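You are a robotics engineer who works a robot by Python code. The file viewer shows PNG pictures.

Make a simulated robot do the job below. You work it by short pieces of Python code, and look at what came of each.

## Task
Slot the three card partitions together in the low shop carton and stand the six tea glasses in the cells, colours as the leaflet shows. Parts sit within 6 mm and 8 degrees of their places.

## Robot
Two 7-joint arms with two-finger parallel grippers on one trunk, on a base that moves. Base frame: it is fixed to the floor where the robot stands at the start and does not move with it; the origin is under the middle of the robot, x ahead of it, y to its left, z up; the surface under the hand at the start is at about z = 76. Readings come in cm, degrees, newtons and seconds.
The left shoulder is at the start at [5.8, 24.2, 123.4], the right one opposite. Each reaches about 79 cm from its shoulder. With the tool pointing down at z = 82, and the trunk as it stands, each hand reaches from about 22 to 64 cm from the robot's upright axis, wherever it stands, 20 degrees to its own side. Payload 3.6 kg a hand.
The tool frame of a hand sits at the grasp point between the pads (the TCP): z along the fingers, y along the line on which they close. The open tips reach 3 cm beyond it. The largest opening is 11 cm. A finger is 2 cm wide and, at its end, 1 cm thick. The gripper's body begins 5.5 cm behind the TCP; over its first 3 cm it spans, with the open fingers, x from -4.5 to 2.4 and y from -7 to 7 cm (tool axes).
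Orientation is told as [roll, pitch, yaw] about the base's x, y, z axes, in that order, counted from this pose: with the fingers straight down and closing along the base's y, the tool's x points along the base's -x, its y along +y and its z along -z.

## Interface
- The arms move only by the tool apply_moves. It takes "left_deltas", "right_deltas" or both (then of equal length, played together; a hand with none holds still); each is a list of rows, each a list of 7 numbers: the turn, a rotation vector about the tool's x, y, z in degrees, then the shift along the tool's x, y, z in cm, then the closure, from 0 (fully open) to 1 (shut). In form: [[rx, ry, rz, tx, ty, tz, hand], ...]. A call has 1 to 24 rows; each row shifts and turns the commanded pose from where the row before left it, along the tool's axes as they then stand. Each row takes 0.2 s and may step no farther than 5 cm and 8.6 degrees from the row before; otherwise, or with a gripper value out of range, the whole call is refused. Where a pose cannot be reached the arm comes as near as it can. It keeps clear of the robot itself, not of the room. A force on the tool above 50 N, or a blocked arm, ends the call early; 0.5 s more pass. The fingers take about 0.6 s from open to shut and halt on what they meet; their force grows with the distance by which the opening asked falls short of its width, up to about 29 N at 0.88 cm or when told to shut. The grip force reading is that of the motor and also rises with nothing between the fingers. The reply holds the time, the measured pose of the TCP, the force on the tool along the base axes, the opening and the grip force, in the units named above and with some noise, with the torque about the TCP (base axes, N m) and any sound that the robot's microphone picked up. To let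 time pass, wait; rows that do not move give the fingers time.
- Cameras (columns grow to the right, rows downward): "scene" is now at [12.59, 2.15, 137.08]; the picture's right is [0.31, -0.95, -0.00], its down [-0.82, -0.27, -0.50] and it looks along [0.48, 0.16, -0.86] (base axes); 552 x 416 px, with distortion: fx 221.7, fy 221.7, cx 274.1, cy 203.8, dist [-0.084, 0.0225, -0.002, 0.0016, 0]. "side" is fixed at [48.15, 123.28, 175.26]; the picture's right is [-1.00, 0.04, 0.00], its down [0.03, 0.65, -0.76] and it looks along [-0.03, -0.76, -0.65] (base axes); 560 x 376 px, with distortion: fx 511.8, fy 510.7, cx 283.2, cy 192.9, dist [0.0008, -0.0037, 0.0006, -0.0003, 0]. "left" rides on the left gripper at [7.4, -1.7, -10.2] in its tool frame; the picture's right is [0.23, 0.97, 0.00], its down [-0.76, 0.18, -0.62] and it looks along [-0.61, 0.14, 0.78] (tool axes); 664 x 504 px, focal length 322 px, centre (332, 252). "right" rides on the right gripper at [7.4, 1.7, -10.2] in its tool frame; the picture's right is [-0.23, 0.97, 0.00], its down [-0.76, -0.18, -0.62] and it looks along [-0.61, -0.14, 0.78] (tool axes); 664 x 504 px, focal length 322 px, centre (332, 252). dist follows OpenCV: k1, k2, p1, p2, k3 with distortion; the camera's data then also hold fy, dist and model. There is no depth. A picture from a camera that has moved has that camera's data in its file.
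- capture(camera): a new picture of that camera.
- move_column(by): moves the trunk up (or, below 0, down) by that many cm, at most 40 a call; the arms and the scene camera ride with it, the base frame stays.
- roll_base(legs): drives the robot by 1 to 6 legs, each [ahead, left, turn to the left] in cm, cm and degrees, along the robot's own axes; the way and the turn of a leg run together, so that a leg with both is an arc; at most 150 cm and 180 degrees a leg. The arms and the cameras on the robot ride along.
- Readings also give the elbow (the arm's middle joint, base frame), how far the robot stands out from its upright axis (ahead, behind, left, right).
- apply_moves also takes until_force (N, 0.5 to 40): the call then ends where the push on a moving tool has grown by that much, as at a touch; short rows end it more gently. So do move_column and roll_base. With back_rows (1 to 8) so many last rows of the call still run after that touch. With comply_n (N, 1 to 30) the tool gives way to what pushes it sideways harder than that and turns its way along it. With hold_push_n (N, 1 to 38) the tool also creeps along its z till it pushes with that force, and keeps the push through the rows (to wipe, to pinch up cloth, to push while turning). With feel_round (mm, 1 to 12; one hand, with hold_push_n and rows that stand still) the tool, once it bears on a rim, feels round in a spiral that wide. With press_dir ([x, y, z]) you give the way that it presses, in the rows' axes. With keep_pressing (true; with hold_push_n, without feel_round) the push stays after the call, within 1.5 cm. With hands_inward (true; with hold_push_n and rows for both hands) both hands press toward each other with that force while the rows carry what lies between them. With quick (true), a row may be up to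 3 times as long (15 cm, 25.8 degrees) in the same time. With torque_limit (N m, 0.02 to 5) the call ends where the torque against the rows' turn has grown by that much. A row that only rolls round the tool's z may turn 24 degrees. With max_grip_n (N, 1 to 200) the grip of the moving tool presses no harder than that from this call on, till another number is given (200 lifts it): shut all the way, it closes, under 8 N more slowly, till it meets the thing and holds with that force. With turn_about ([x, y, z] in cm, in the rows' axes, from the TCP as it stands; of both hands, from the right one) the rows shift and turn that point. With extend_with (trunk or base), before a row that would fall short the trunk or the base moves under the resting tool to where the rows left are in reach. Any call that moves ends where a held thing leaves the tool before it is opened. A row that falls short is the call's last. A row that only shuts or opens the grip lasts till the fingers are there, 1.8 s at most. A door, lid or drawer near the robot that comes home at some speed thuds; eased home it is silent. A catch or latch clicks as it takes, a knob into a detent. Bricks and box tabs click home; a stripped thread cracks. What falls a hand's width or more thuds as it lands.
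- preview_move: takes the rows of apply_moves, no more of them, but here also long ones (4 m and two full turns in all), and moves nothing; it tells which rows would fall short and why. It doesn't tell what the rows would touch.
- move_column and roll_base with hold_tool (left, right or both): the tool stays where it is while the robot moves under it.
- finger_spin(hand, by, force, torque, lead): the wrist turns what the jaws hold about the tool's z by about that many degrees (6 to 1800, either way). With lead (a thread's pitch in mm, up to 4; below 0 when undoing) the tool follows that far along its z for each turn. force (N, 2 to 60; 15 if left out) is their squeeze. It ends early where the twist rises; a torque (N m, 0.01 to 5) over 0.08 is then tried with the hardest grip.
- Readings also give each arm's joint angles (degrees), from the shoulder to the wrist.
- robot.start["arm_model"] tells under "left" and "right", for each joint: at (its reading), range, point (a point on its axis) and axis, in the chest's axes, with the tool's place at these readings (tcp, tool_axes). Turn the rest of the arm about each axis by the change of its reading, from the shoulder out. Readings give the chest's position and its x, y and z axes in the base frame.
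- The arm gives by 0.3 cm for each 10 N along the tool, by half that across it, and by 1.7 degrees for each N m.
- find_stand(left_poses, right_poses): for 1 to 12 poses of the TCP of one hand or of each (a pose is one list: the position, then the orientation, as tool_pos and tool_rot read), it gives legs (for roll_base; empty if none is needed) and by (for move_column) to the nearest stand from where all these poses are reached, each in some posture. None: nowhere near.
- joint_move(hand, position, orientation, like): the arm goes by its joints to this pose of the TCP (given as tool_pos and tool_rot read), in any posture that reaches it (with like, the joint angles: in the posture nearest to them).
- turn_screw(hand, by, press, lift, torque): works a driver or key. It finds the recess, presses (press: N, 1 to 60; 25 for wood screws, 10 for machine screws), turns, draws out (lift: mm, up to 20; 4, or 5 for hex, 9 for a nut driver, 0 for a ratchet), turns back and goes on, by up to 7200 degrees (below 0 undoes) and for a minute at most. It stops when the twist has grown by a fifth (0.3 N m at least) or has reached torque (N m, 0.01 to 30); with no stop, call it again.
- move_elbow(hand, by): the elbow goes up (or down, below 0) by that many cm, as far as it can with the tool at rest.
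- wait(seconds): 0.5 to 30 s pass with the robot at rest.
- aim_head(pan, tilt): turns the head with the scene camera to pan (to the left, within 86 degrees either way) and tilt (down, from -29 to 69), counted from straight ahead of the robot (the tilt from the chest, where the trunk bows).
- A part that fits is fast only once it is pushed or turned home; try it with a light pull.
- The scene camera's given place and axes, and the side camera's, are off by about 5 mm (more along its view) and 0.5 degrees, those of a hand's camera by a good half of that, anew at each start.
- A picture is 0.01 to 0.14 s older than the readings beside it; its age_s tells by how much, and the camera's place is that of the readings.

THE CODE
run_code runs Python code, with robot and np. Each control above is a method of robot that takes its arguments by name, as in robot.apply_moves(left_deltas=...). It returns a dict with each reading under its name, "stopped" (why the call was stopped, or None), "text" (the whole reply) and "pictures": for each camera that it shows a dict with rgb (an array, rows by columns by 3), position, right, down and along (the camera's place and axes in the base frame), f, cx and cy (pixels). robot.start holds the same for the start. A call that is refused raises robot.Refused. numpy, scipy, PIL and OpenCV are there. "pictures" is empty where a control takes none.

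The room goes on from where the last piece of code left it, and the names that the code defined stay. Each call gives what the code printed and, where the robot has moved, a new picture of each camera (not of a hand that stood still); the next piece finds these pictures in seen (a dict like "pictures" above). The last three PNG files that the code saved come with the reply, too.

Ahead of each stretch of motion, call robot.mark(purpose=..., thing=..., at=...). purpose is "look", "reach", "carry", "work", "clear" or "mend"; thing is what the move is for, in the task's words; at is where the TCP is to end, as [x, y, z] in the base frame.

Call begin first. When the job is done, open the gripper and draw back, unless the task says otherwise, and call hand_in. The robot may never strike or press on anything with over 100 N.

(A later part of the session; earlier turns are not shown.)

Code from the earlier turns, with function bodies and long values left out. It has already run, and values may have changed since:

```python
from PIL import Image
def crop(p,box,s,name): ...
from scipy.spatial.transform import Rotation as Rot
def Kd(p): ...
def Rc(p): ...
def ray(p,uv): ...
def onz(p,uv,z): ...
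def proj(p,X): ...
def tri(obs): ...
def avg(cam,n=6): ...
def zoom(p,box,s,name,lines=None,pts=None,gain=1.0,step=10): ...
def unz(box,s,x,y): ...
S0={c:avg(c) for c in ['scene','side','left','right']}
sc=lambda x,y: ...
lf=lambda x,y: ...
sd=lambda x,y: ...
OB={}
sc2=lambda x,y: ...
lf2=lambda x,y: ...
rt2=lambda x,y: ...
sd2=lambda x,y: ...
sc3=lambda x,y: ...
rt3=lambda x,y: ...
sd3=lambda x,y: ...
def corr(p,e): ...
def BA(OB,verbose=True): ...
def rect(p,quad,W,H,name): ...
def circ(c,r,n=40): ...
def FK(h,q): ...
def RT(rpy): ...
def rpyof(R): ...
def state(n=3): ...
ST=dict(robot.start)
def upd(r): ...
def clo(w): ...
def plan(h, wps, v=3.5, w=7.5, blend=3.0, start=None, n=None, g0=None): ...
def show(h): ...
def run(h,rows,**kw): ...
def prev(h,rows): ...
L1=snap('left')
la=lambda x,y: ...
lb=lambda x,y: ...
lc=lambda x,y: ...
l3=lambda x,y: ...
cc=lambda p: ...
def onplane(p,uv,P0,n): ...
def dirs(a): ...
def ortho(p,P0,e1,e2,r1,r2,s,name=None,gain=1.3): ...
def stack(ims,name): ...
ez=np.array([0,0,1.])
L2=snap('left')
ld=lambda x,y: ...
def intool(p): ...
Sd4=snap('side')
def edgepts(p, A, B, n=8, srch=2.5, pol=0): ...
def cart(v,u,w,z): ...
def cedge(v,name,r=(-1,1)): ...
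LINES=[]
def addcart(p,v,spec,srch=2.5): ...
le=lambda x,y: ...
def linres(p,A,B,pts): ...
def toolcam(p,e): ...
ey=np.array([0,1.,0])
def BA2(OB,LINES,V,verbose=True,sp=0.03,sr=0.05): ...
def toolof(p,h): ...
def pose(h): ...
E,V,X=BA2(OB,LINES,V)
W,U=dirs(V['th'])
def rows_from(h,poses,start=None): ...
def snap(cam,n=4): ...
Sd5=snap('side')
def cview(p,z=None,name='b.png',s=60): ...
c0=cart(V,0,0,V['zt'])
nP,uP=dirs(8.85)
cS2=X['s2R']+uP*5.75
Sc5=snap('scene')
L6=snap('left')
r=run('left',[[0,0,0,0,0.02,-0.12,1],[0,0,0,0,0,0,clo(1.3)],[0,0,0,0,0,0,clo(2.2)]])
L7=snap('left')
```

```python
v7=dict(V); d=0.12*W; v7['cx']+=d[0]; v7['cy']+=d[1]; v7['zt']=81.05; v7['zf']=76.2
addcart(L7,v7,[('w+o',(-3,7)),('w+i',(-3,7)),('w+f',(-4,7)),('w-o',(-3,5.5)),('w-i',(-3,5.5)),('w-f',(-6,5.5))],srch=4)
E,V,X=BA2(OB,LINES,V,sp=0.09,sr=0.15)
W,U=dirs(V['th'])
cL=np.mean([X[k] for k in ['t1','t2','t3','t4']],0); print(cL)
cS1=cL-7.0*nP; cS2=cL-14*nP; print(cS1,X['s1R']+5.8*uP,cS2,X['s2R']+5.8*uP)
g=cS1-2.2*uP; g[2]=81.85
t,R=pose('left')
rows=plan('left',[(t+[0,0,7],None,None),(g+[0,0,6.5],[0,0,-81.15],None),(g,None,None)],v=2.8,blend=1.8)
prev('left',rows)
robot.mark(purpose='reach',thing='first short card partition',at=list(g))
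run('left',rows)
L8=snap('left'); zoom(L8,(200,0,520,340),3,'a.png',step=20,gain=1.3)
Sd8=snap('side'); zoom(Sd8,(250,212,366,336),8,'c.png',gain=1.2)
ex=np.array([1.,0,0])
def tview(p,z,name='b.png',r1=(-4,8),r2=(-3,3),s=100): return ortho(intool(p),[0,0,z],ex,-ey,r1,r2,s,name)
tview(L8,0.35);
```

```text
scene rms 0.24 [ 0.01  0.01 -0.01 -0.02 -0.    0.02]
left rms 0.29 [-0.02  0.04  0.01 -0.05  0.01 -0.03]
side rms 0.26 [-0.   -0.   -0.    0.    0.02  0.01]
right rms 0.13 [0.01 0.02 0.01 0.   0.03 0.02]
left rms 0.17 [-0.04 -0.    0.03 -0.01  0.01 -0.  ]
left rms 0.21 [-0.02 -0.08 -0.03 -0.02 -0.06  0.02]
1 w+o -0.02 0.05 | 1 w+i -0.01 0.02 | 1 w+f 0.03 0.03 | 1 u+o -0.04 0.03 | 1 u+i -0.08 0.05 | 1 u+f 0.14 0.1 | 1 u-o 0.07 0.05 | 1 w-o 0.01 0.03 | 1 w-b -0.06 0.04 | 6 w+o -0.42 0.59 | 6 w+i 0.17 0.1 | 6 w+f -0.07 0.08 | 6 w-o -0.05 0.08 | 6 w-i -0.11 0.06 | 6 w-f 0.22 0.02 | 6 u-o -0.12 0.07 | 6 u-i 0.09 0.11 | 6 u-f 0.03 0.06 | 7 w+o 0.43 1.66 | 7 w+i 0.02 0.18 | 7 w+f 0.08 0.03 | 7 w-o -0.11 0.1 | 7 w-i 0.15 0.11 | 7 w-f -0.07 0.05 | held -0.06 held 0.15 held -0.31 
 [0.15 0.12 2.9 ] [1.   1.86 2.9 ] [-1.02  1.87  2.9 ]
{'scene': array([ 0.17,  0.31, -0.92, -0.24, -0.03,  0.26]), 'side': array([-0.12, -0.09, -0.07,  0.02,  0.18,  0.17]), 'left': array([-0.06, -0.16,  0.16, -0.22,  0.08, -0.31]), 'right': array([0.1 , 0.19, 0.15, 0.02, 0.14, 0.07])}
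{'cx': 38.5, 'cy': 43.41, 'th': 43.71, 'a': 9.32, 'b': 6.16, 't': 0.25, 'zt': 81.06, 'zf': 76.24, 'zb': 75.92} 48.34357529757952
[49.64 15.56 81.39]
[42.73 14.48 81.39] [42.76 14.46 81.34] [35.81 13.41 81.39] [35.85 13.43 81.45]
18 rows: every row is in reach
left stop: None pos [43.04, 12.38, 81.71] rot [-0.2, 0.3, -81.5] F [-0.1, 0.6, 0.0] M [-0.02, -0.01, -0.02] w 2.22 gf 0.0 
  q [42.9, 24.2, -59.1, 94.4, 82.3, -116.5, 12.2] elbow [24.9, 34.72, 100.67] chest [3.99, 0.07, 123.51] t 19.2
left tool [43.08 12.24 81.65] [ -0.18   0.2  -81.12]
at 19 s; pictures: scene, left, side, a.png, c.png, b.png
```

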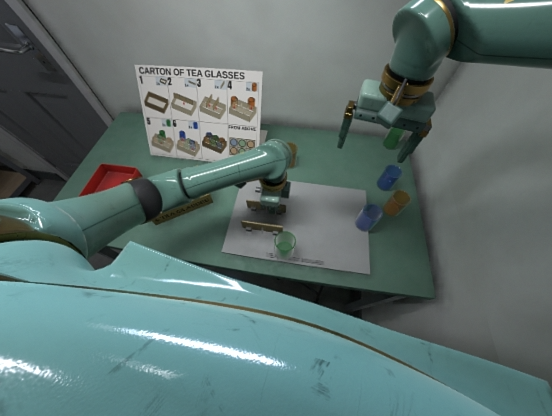

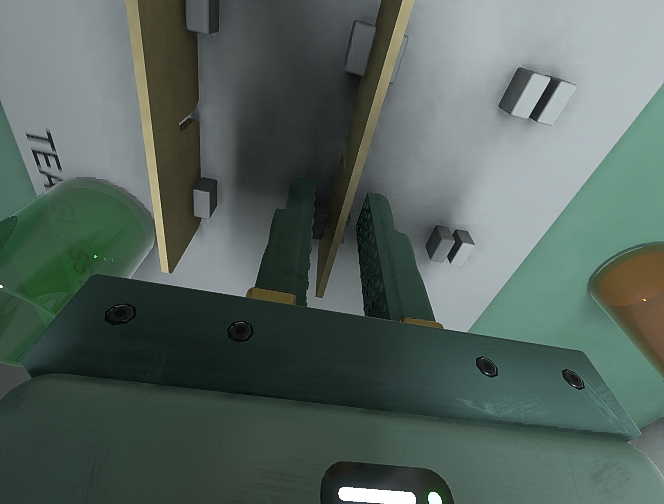

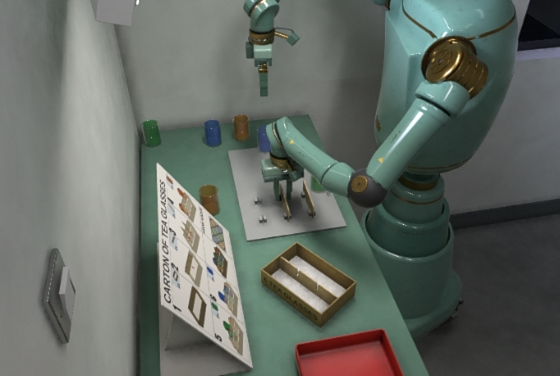

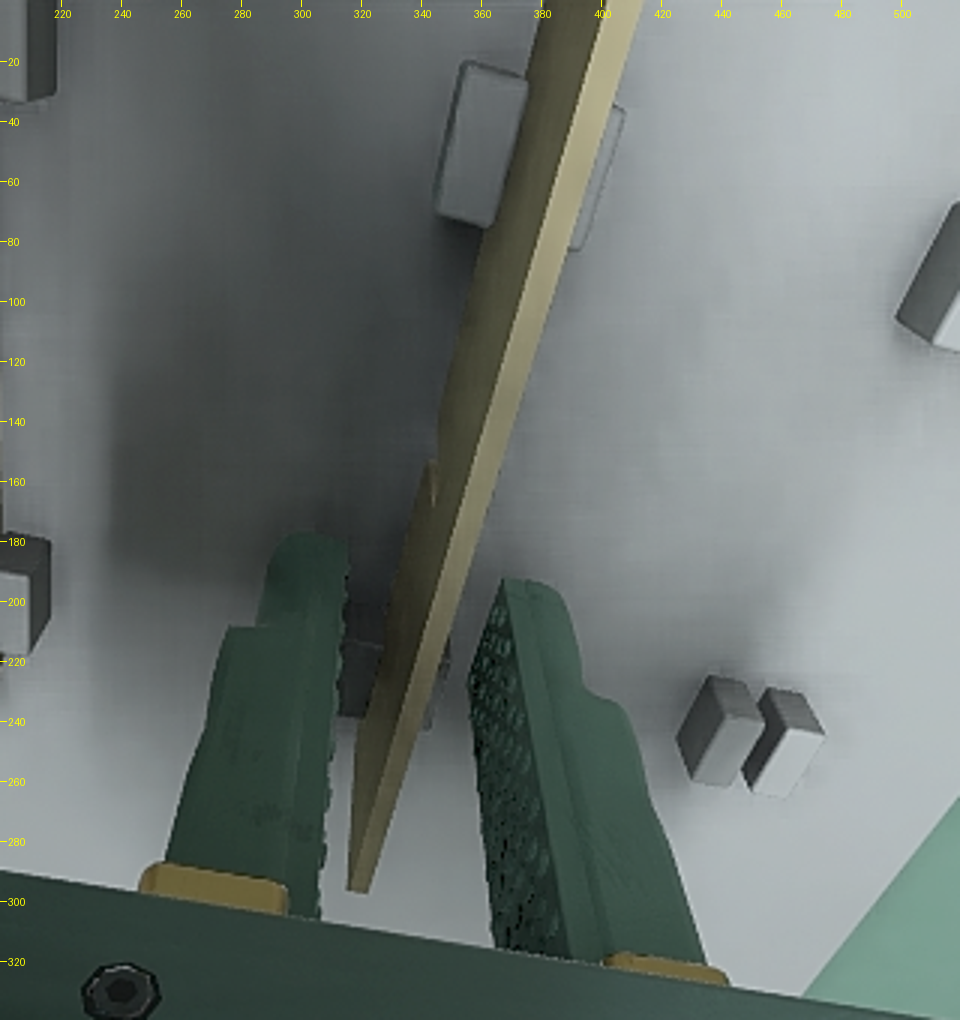

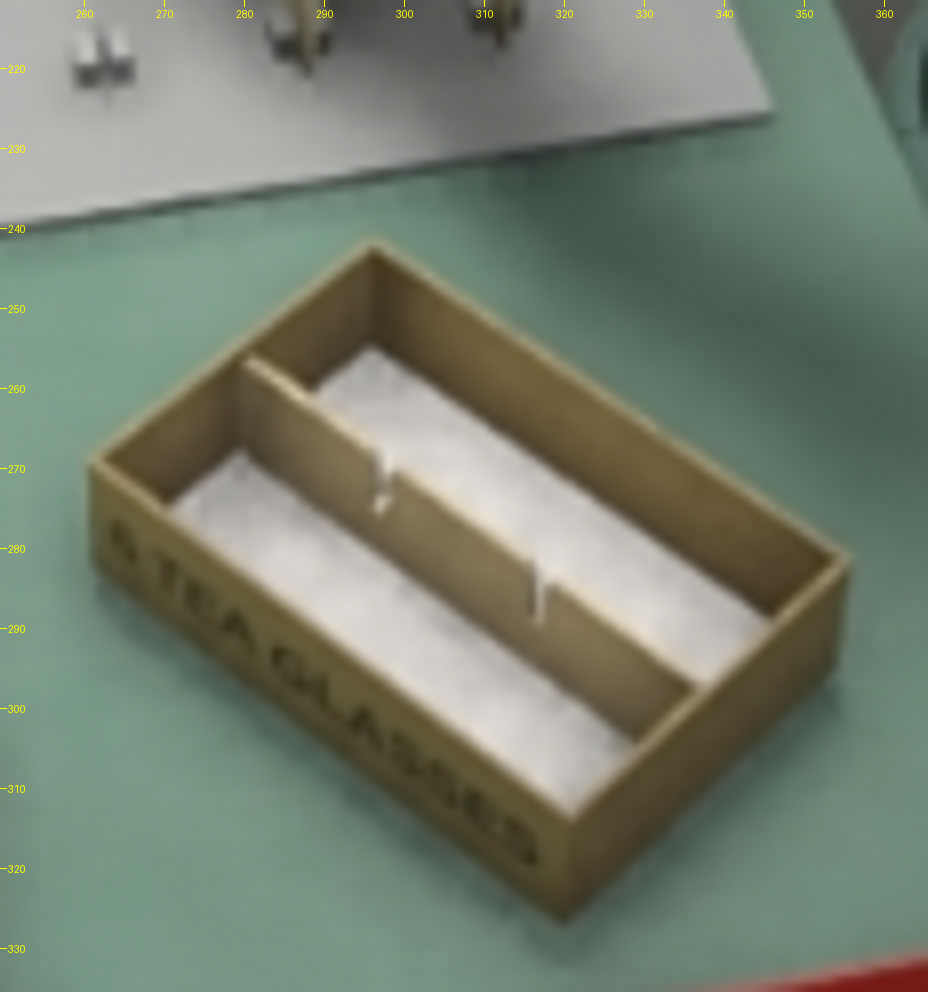

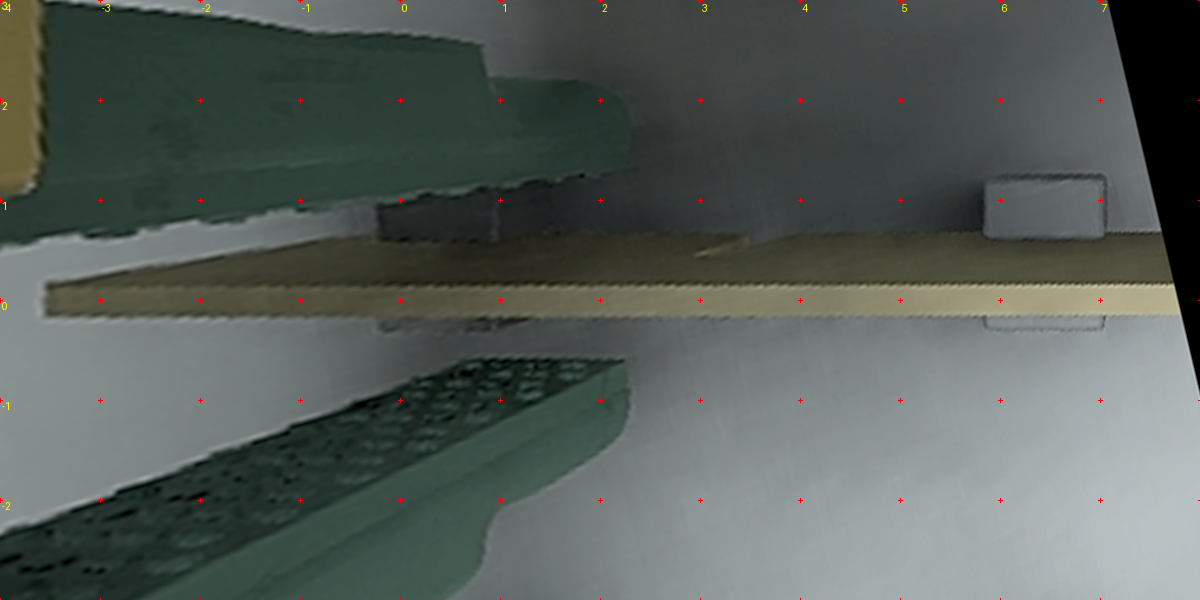

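```python
run('left',[[0,0,0,0,0,0,1.0]])
L9=snap('left')
t=(L9['tool'][0]+L8['tool'][0]+np.array(ST['left_tool_pos']))/3; R=Rot.from_matrix([L9['tool'][1],L8['tool'][1]]).mean().as_matrix()
tg=cart(V,3.15,0.05-2.12,87.3)
rows=plan('left',[(t+[0,0,8],None,None),(tg+[0,0,2.4],[0,0,V['th']-180],None),(tg,None,None)],v=3.0,blend=2.0,start=(t,R))
prev('left',rows)
if ST['left_width']>0.15:
    robot.mark(purpose='carry',thing='first short card partition',at=[tg[0],tg[1],81.4])
    run('left',rows); print(tg)
    L10=snap('left'); zoom(L10,(130,0,600,330),3,'a.png',step=20,gain=1.3); cview(L10)
```

```text
left stop: None pos [43.06, 12.39, 81.74] rot [-0.3, 0.3, -81.5] F [0.8, -0.3, 0.3] M [0.02, 0.05, 0.01] w 0.25 gf 29.2 
  q [42.9, 24.2, -59.1, 94.2, 82.2, -116.4, 12.0] elbow [24.9, 34.72, 100.67] chest [3.99, 0.06, 123.51] t 19.7
left tool [43.12 12.24 81.6 ] [ -0.22   0.2  -81.09]
16 rows: every row is in reach
left stop: None pos [34.75, 44.3, 87.18] rot [0.2, -0.2, -136.4] F [0.2, 0.2, 0.0] M [0.0, -0.01, 0.0] w 0.25 gf 28.8 
  q [8.0, 75.7, -23.6, 110.2, 95.1, -89.8, -83.7] elbow [8.83, 54.02, 114.37] chest [4.05, 0.02, 123.45] t 23.5
[34.83 44.26 87.3 ]
left tool [34.81 44.11 87.17] [   0.13   -0.21 -136.29]
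at 23 s; pictures: scene, left, side, a.png, b.png
```

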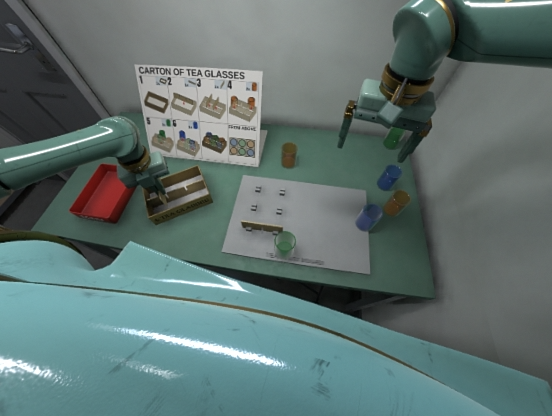

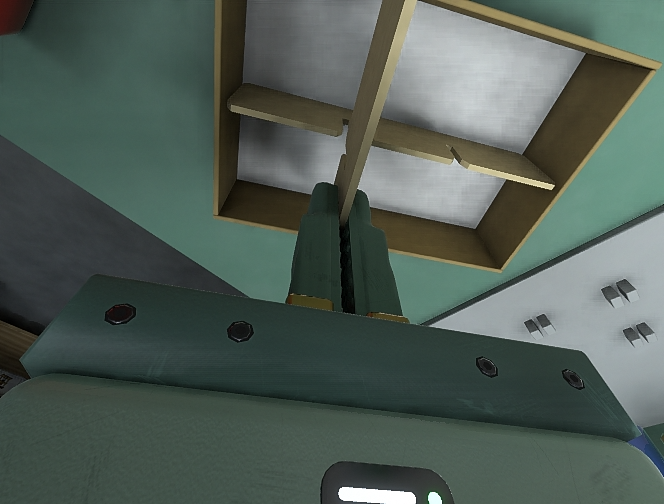

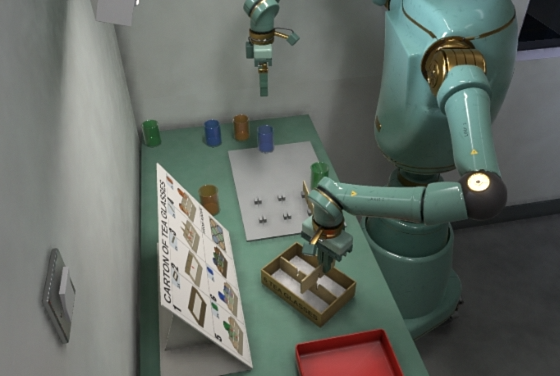

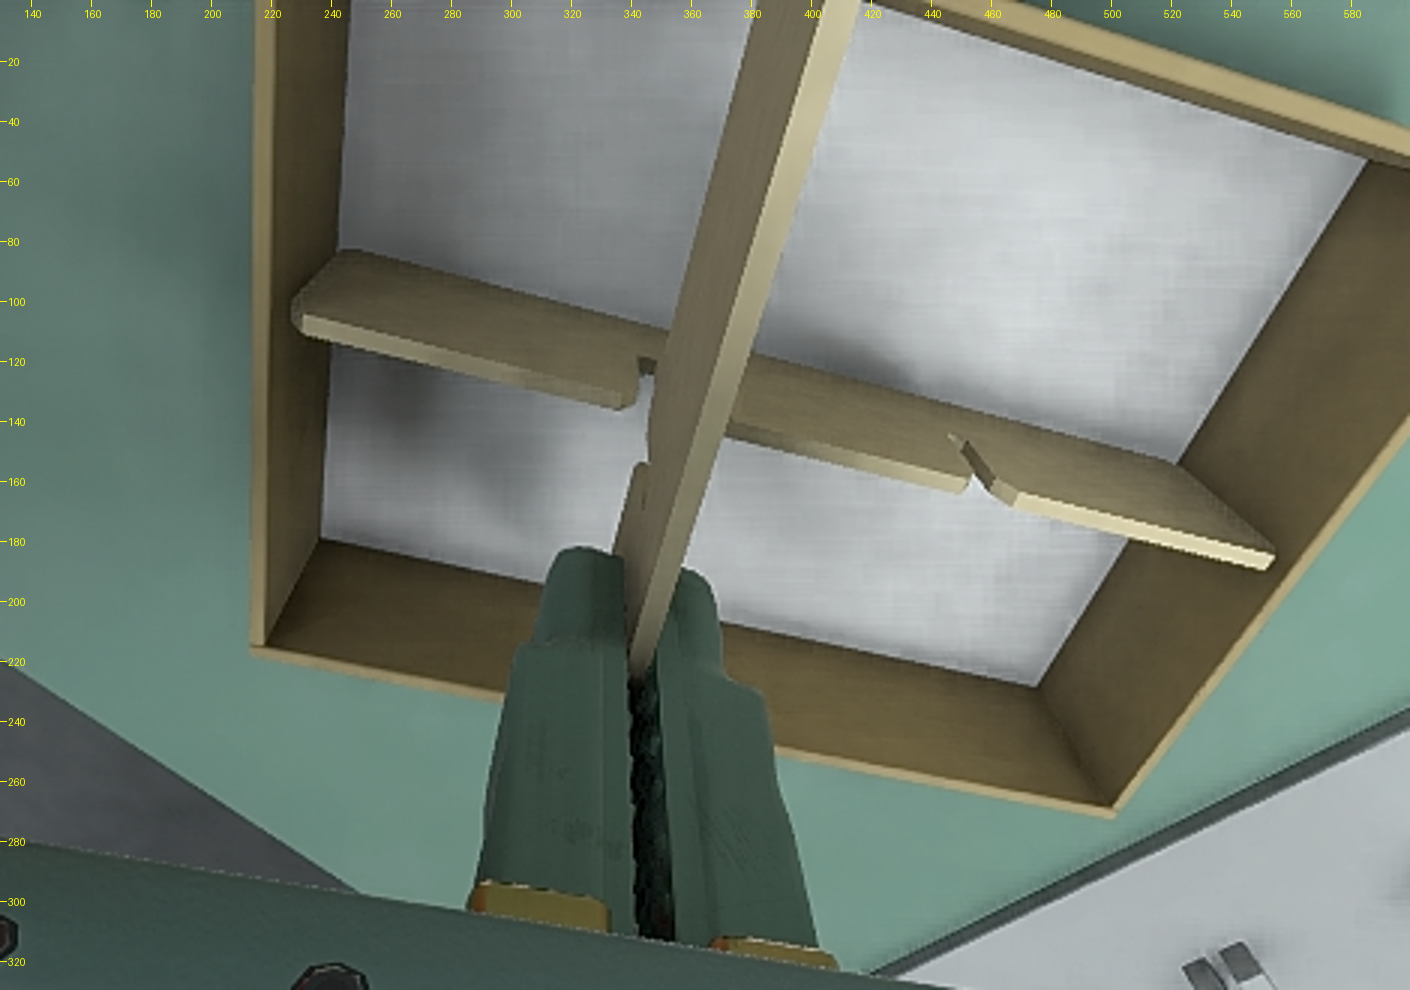

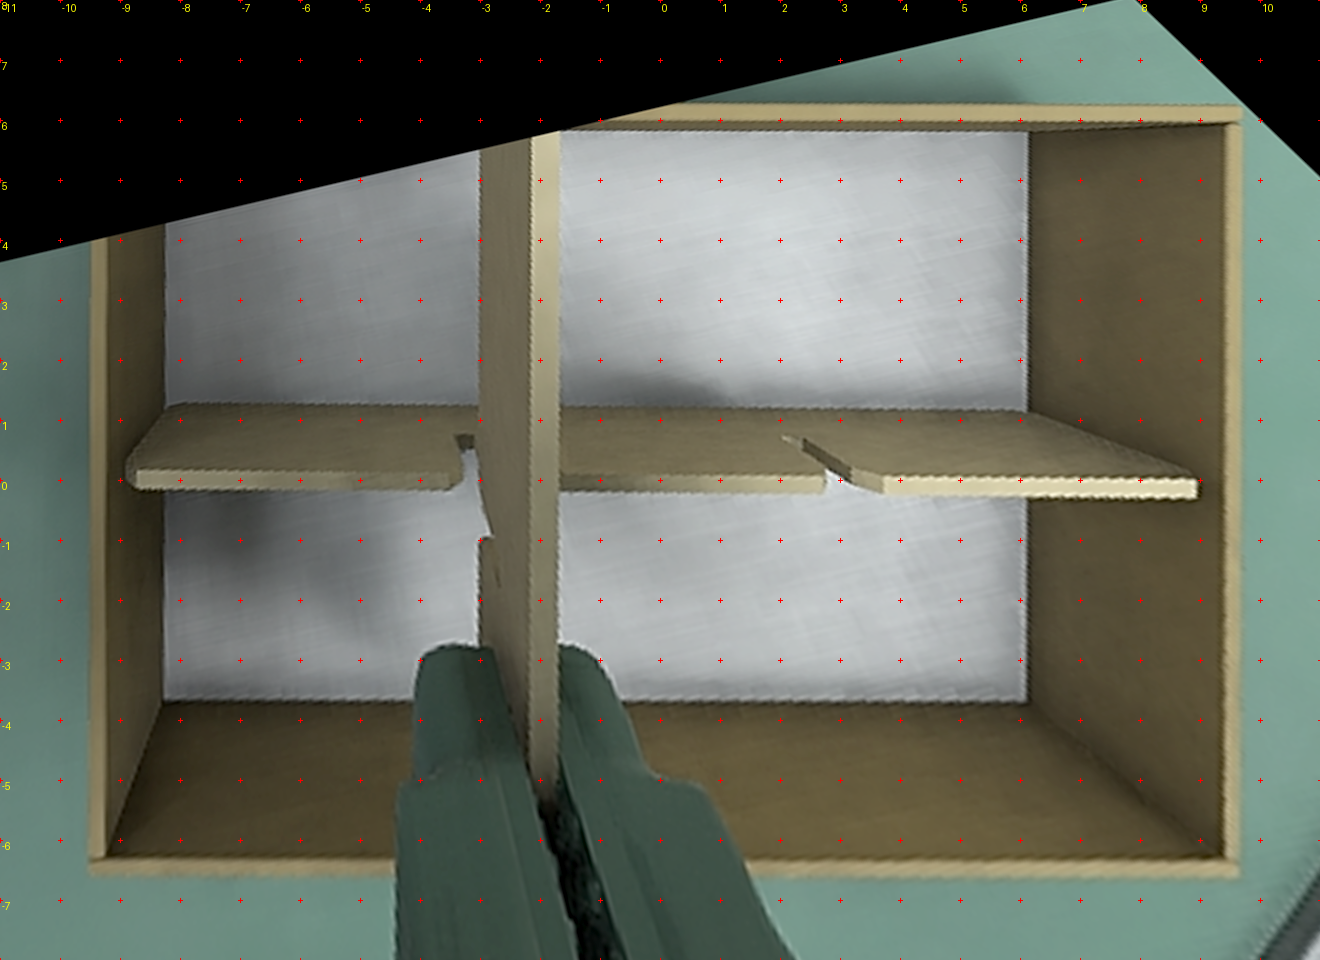

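```python
t,R=L10['tool']; xy=(t-0.07*W-0.11*U)[:2]
zs=[86.8,86.45,86.15,85.85,85.55,85.2,84.8,84.2,83.5,82.8,82.2,81.8,81.55,81.38,81.22,81.08,80.95,80.85]
rows=rows_from('left',[([*xy,z],R,1.0) for z in zs],start=(t,R))
robot.mark(purpose='work',thing='first short card partition',at=[*xy,81.4])
r=run('left',rows,until_force=4.5)
L11=snap('left'); cview(L11); Sd=snap('side'); zoom(Sd,(250,212,366,336),8,'c.png',gain=1.2)
```

```text
left stop: stopped in row 18 (left hand): the force on the tool changed by as much as was asked; the commanded pose now lies on the row's line, as far along as the tool got pos [34.78, 44.1, 81.27] rot [0.0, 0.2, -136.4] F [-1.2, -0.9, 2.8] M [0.01, -0.01, 0.03] w 0.25 gf 29.4 
  q [7.7, 67.5, -26.7, 103.2, 86.1, -86.4, -87.9] elbow [8.64, 52.32, 110.17] chest [4.03, -0.0, 123.45] t 28.0
left tool [34.89 43.98 81.24] [   0.19    0.24 -136.23]
at 28 s; pictures: scene, left, side, b.png, c.png
```

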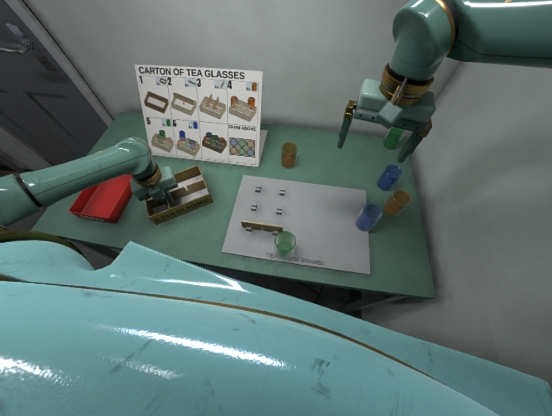

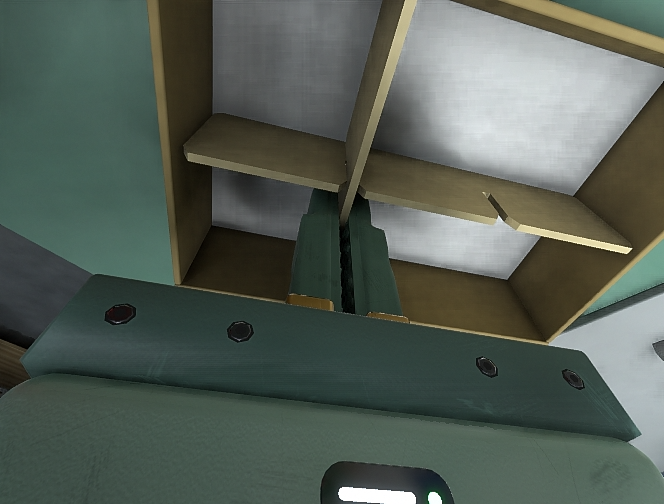

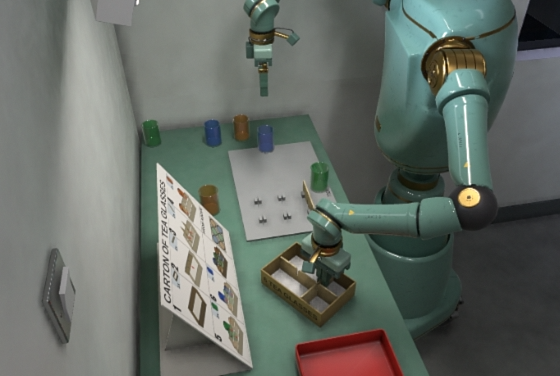

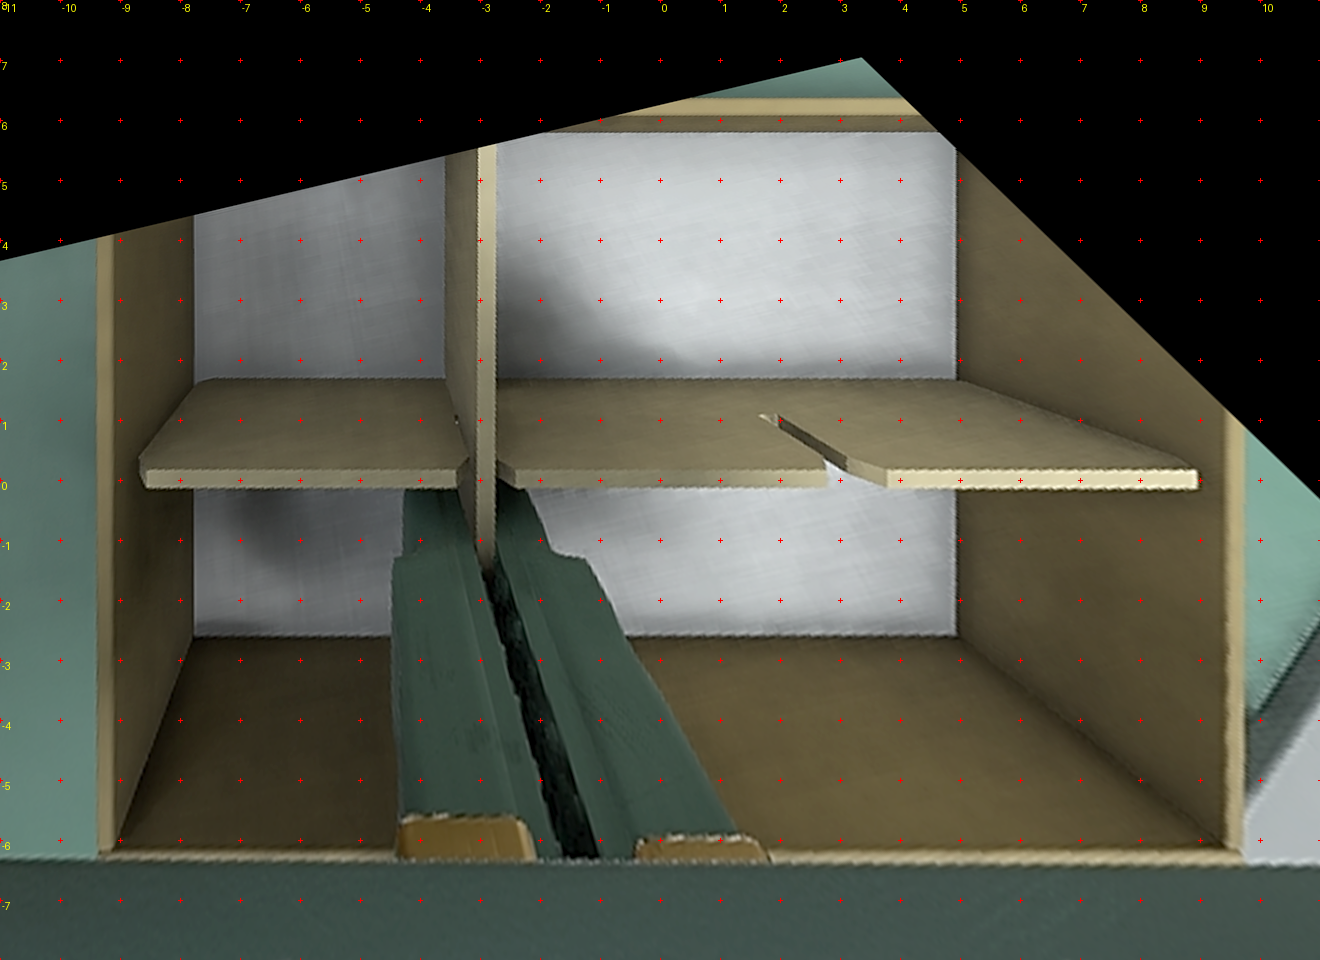

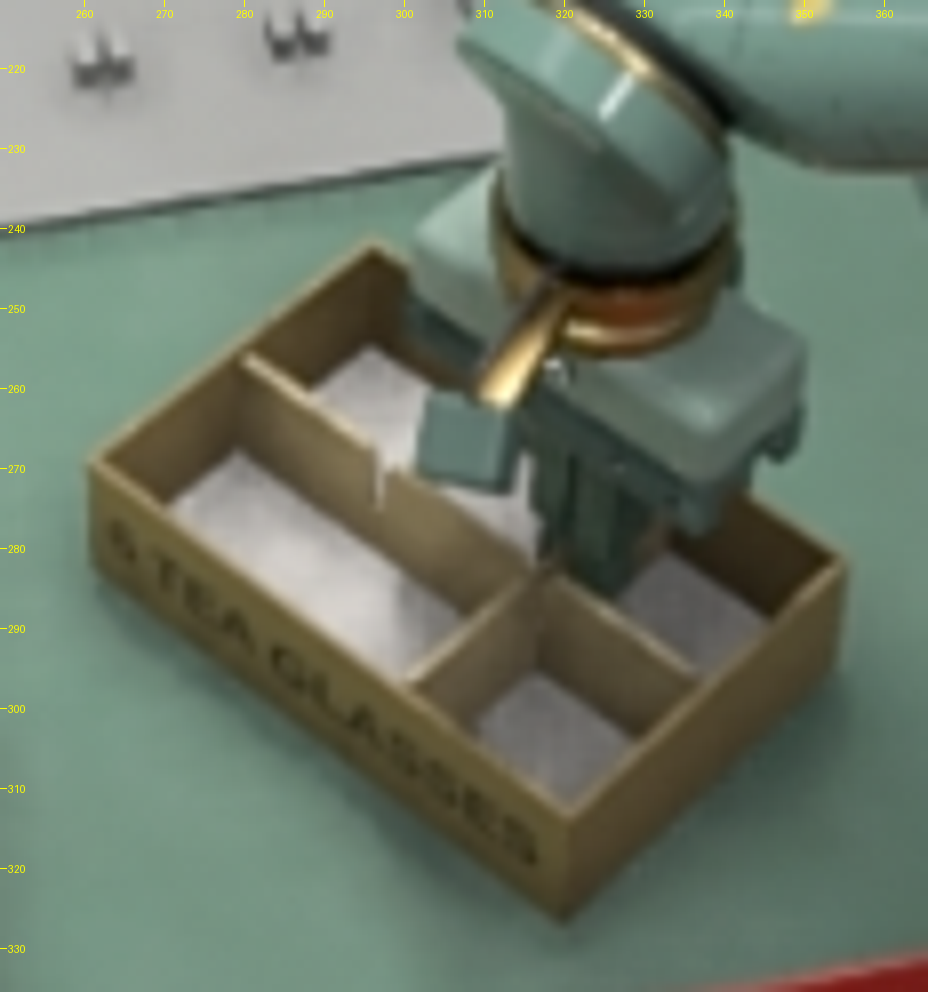

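```python
def best(h,*ps):
    ts=[p['tool'][0] for p in ps]+[np.array(ST[h+'_tool_pos'])]; Rs=[p['tool'][1] for p in ps]+[RT(ST[h+'_tool_rot'])]
    if not ps: a,b=pose(h); ts.append(a); Rs.append(b)
    return np.mean(ts,0),Rot.from_matrix(Rs).mean().as_matrix()
t,R=best('left',L11)
robot.mark(purpose='clear',thing='first short card partition',at=list(t+[0,0,7]))
run('left',[[0,0,0,0,0,-0.03,clo(1.3)],[0,0,0,0,0,0,clo(2.2)]])
t,R=best('left')
g=cS2-2.2*uP; g[2]=81.85
rows=plan('left',[(t+[0,0,7],None,None),(g+[0,0,6.5],[0,0,-81.15],None),(g,None,None)],v=3.0,blend=1.8,start=(t,R))
prev('left',rows)
robot.mark(purpose='reach',thing='second short card partition',at=list(g))
run('left',rows)
L12=snap('left'); tview(L12,0.4); Sd=snap('side'); zoom(Sd,(250,212,366,336),8,'c.png',gain=1.2)
```

```text
left stop: None pos [34.76, 44.1, 81.26] rot [0.0, 0.1, -136.4] F [0.6, 0.8, 0.0] M [-0.02, -0.01, -0.01] w 2.22 gf 0.0 
  q [7.6, 67.5, -26.7, 103.2, 86.1, -86.4, -87.8] elbow [8.64, 52.32, 110.17] chest [4.04, 0.02, 123.45] t 28.9
17 rows: every row is in reach
left stop: None pos [36.0, 11.25, 81.89] rot [-0.2, -0.2, -81.0] F [-0.1, 0.1, -0.7] M [-0.01, -0.02, -0.01] w 2.22 gf 0.0 
  q [35.8, 27.1, -60.6, 108.8, 81.6, -122.2, 24.2] elbow [21.02, 36.17, 98.89] chest [4.04, -0.0, 123.47] t 32.8
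left tool [36.17 11.19 82.01] [ -0.21  -0.26 -80.9 ]
at 33 s; pictures: scene, left, side, b.png, c.png
```

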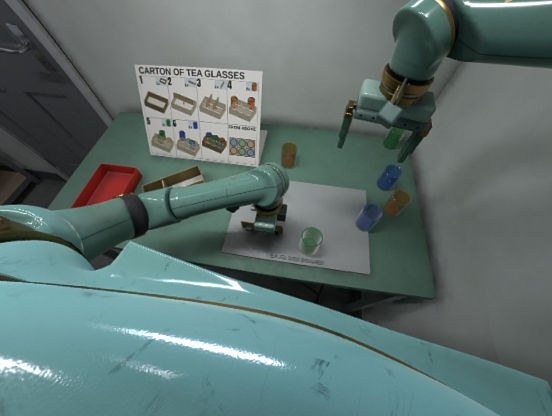

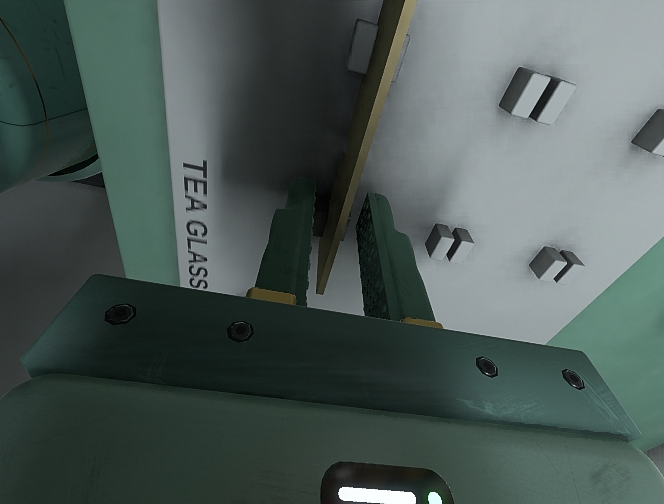

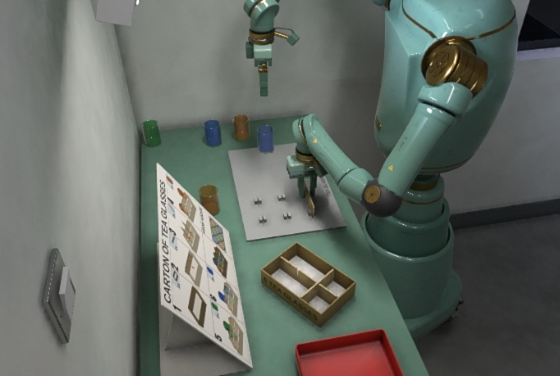

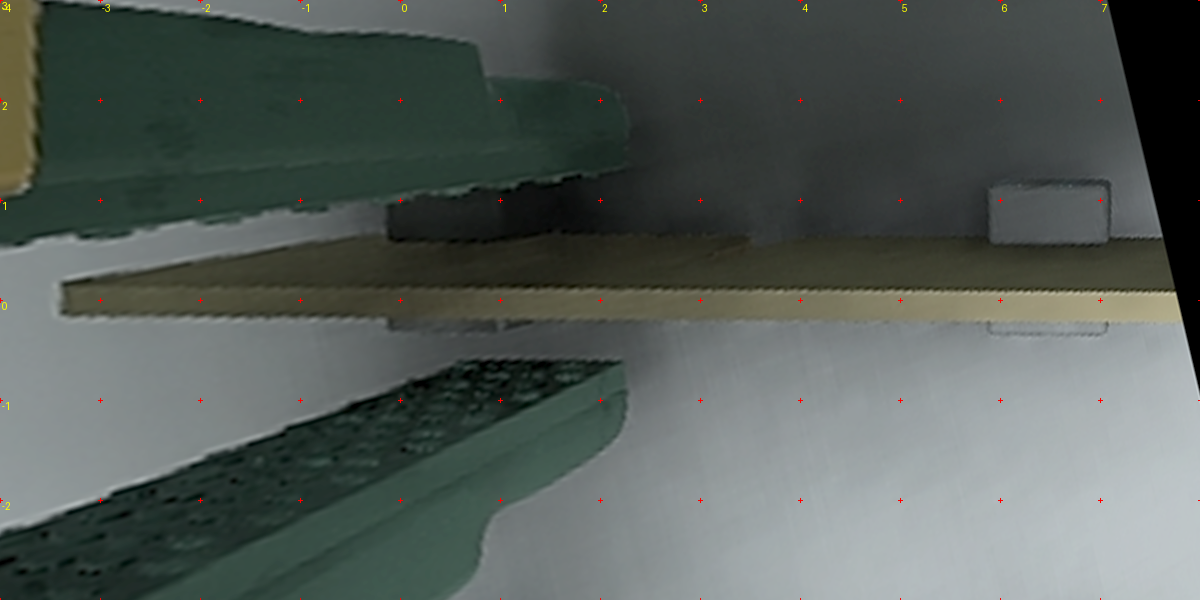

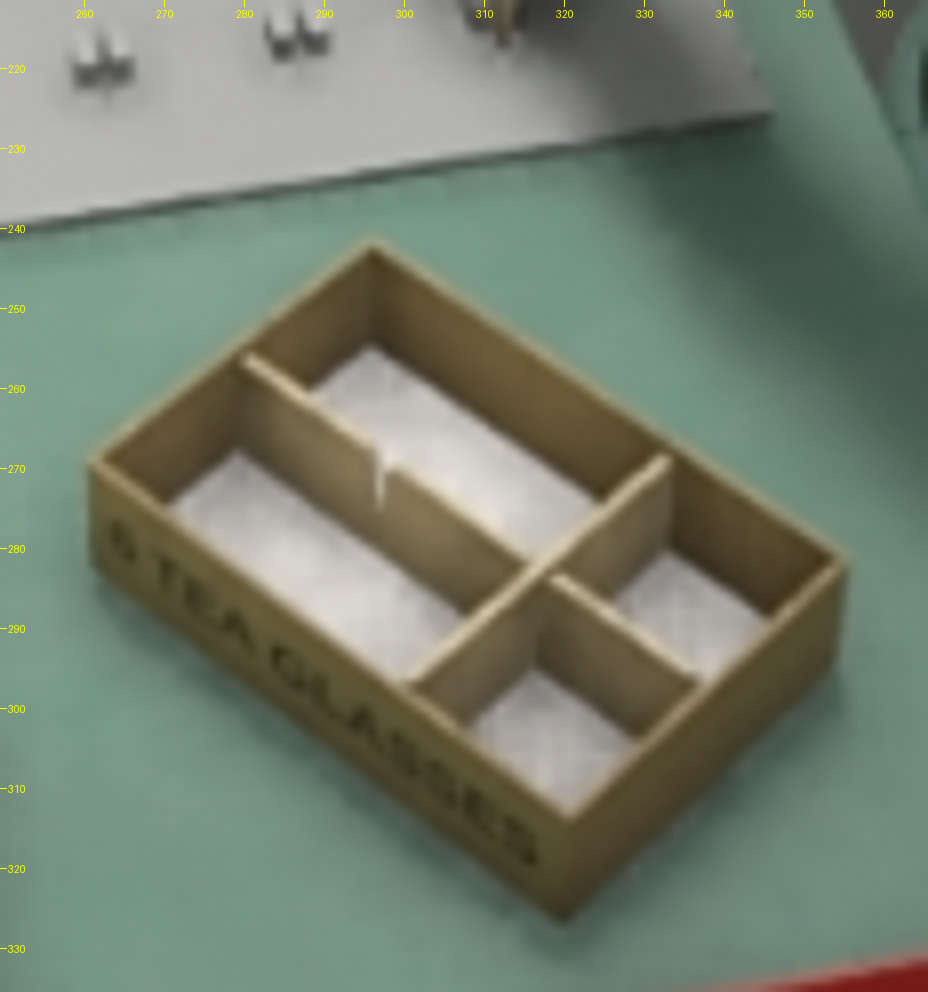

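```python
print(ST['text'])
Sc12=snap('scene')
zoom(Sc12,(230,110,440,290),6,'a.png',gain=1.4)
d=np.abs(Sc12['rgb'].astype(int)-S0['scene']['rgb']).clip(0,80)*3
Image.fromarray(d.astype(np.uint8)).resize((1104,832)).save('b.png')
```

```text
time: 32.8
left_tool_pos: [36.0, 11.25, 81.89]
left_tool_rot: [-0.2, -0.2, -81.0]
left_force: [-0.1, 0.1, -0.7]
left_moment: [-0.01, -0.02, -0.01]
left_width: 2.22
left_gripper_force: 0.0
left_joint angles: [35.8, 27.1, -60.6, 108.8, 81.6, -122.2, 24.2]
left_elbow: [21.02, 36.17, 98.89]
right_tool_pos: [47.55, -7.07, 107.77]
right_tool_rot: [0.1, 0.1, 0.0]
right_force: [0.1, -0.9, 0.4]
right_moment: [-0.04, -0.01, -0.02]
right_width: 10.98
right_gripper_force: 0.0
right_joint angles: [112.9, 20.9, -105.7, 94.2, -103.7, 95.5, -139.2]
right_elbow: [34.91, -32.85, 131.31]
left joints allow a turn about the tool's z of: [200.0, -170.0]
trunk travel left (down, up): [-34.8, 41.5]
robot x, y, heading: [0.24, 0.1, -0.3]
stands out: [53.4, 27.3, 43.2, 39.5]
chest position: [4.04, -0.0, 123.47]
chest axes: [[0.9941, 0.0, -0.1081], [0.0, 1.0, 0.0], [0.1081, 0.0, 0.9941]]
head pan, tilt: [18.1, 59.7]
at 33 s; pictures: a.png, b.png
```

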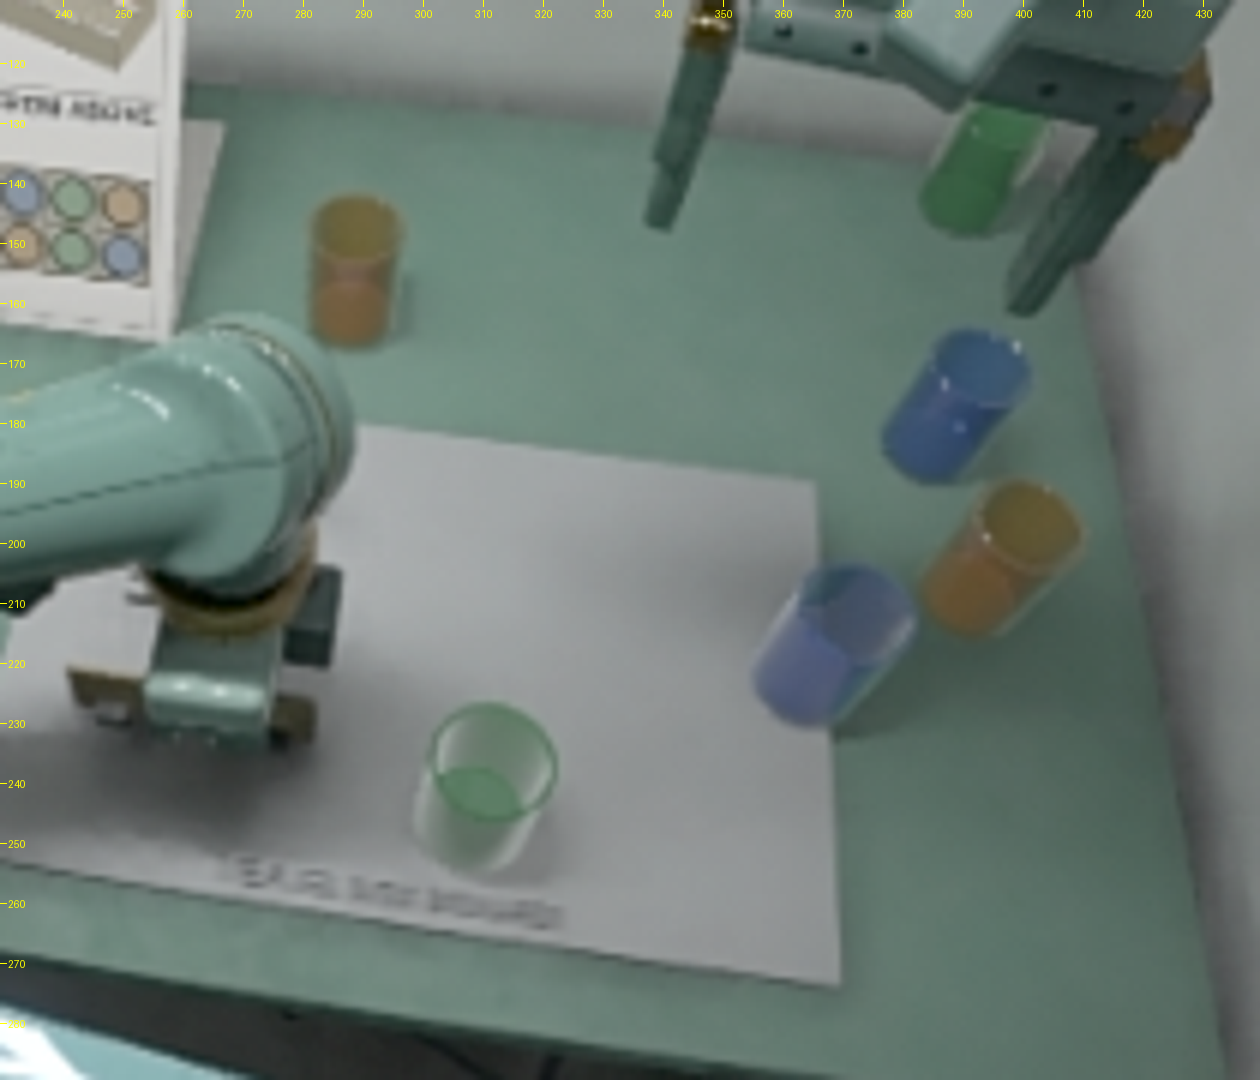

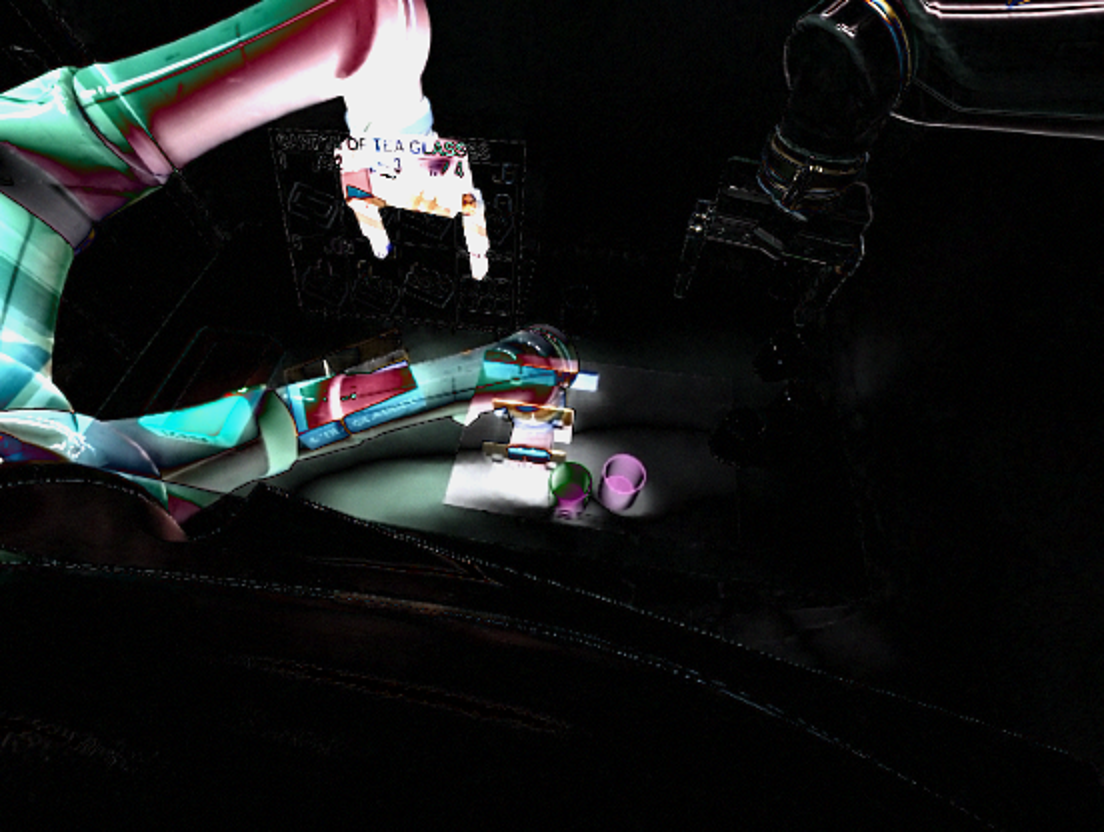

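```python
run('left',[[0,0,0.25,0,0,0,1.0]])
L13=snap('left')
t,R=best('left',L12,L13)
tg=cart(V,-3.22,0.03-2.13,87.4)
rows=plan('left',[(t+[0,0,8],None,None),(tg+[0,0,2.4],[0,0,V['th']-180],None),(tg,None,None)],v=3.0,blend=2.0,start=(t,R))
prev('left',rows)
if ST['left_width']>0.15:
    robot.mark(purpose='carry',thing='second short card partition',at=[tg[0],tg[1],81.4])
    run('left',rows); print(tg)
    L14=snap('left'); cview(L14)
    def uw(p): d=np.array(p)-cart(V,0,0,0); return np.array([d@U,d@W,d[2]])
    print('tool',uw(L14['tool'][0]),'cam',uw(cc(L14)['position']),'slot',uw(L14['tool'][0]+L14['tool'][1]@[2.13,0,5.1]))
```

```text
left stop: None pos [36.11, 11.32, 81.95] rot [-0.1, -0.2, -81.4] F [0.8, -0.1, 0.5] M [0.0, -0.05, 0.04] w 0.2 gf 28.8 
  q [35.8, 27.3, -60.7, 108.9, 81.6, -122.1, 23.8] elbow [21.58, 36.12, 98.85] chest [4.06, -0.0, 123.47] t 34.0
left tool [36.19 11.25 81.81] [ -0.11  -0.21 -81.18]
15 rows: every row is in reach
left stop: None pos [39.33, 39.89, 87.54] rot [-0.2, 0.1, -136.3] F [0.0, -0.4, -0.2] M [-0.04, 0.0, -0.01] w 0.2 gf 28.9 
  q [19.1, 58.8, -22.9, 106.8, 95.3, -112.2, -73.4] elbow [12.65, 50.42, 107.32] chest [4.04, 0.01, 123.47] t 37.3
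[39.21 39.64 87.4 ]
left tool [39.27 39.73 87.55] [  -0.12    0.09 -136.  ]
tool [-3.19 -1.99 87.55] cam [-1.26  5.43 97.72] slot [-3.17  0.14 82.46]
at 37 s; pictures: scene, left, side, b.png
```

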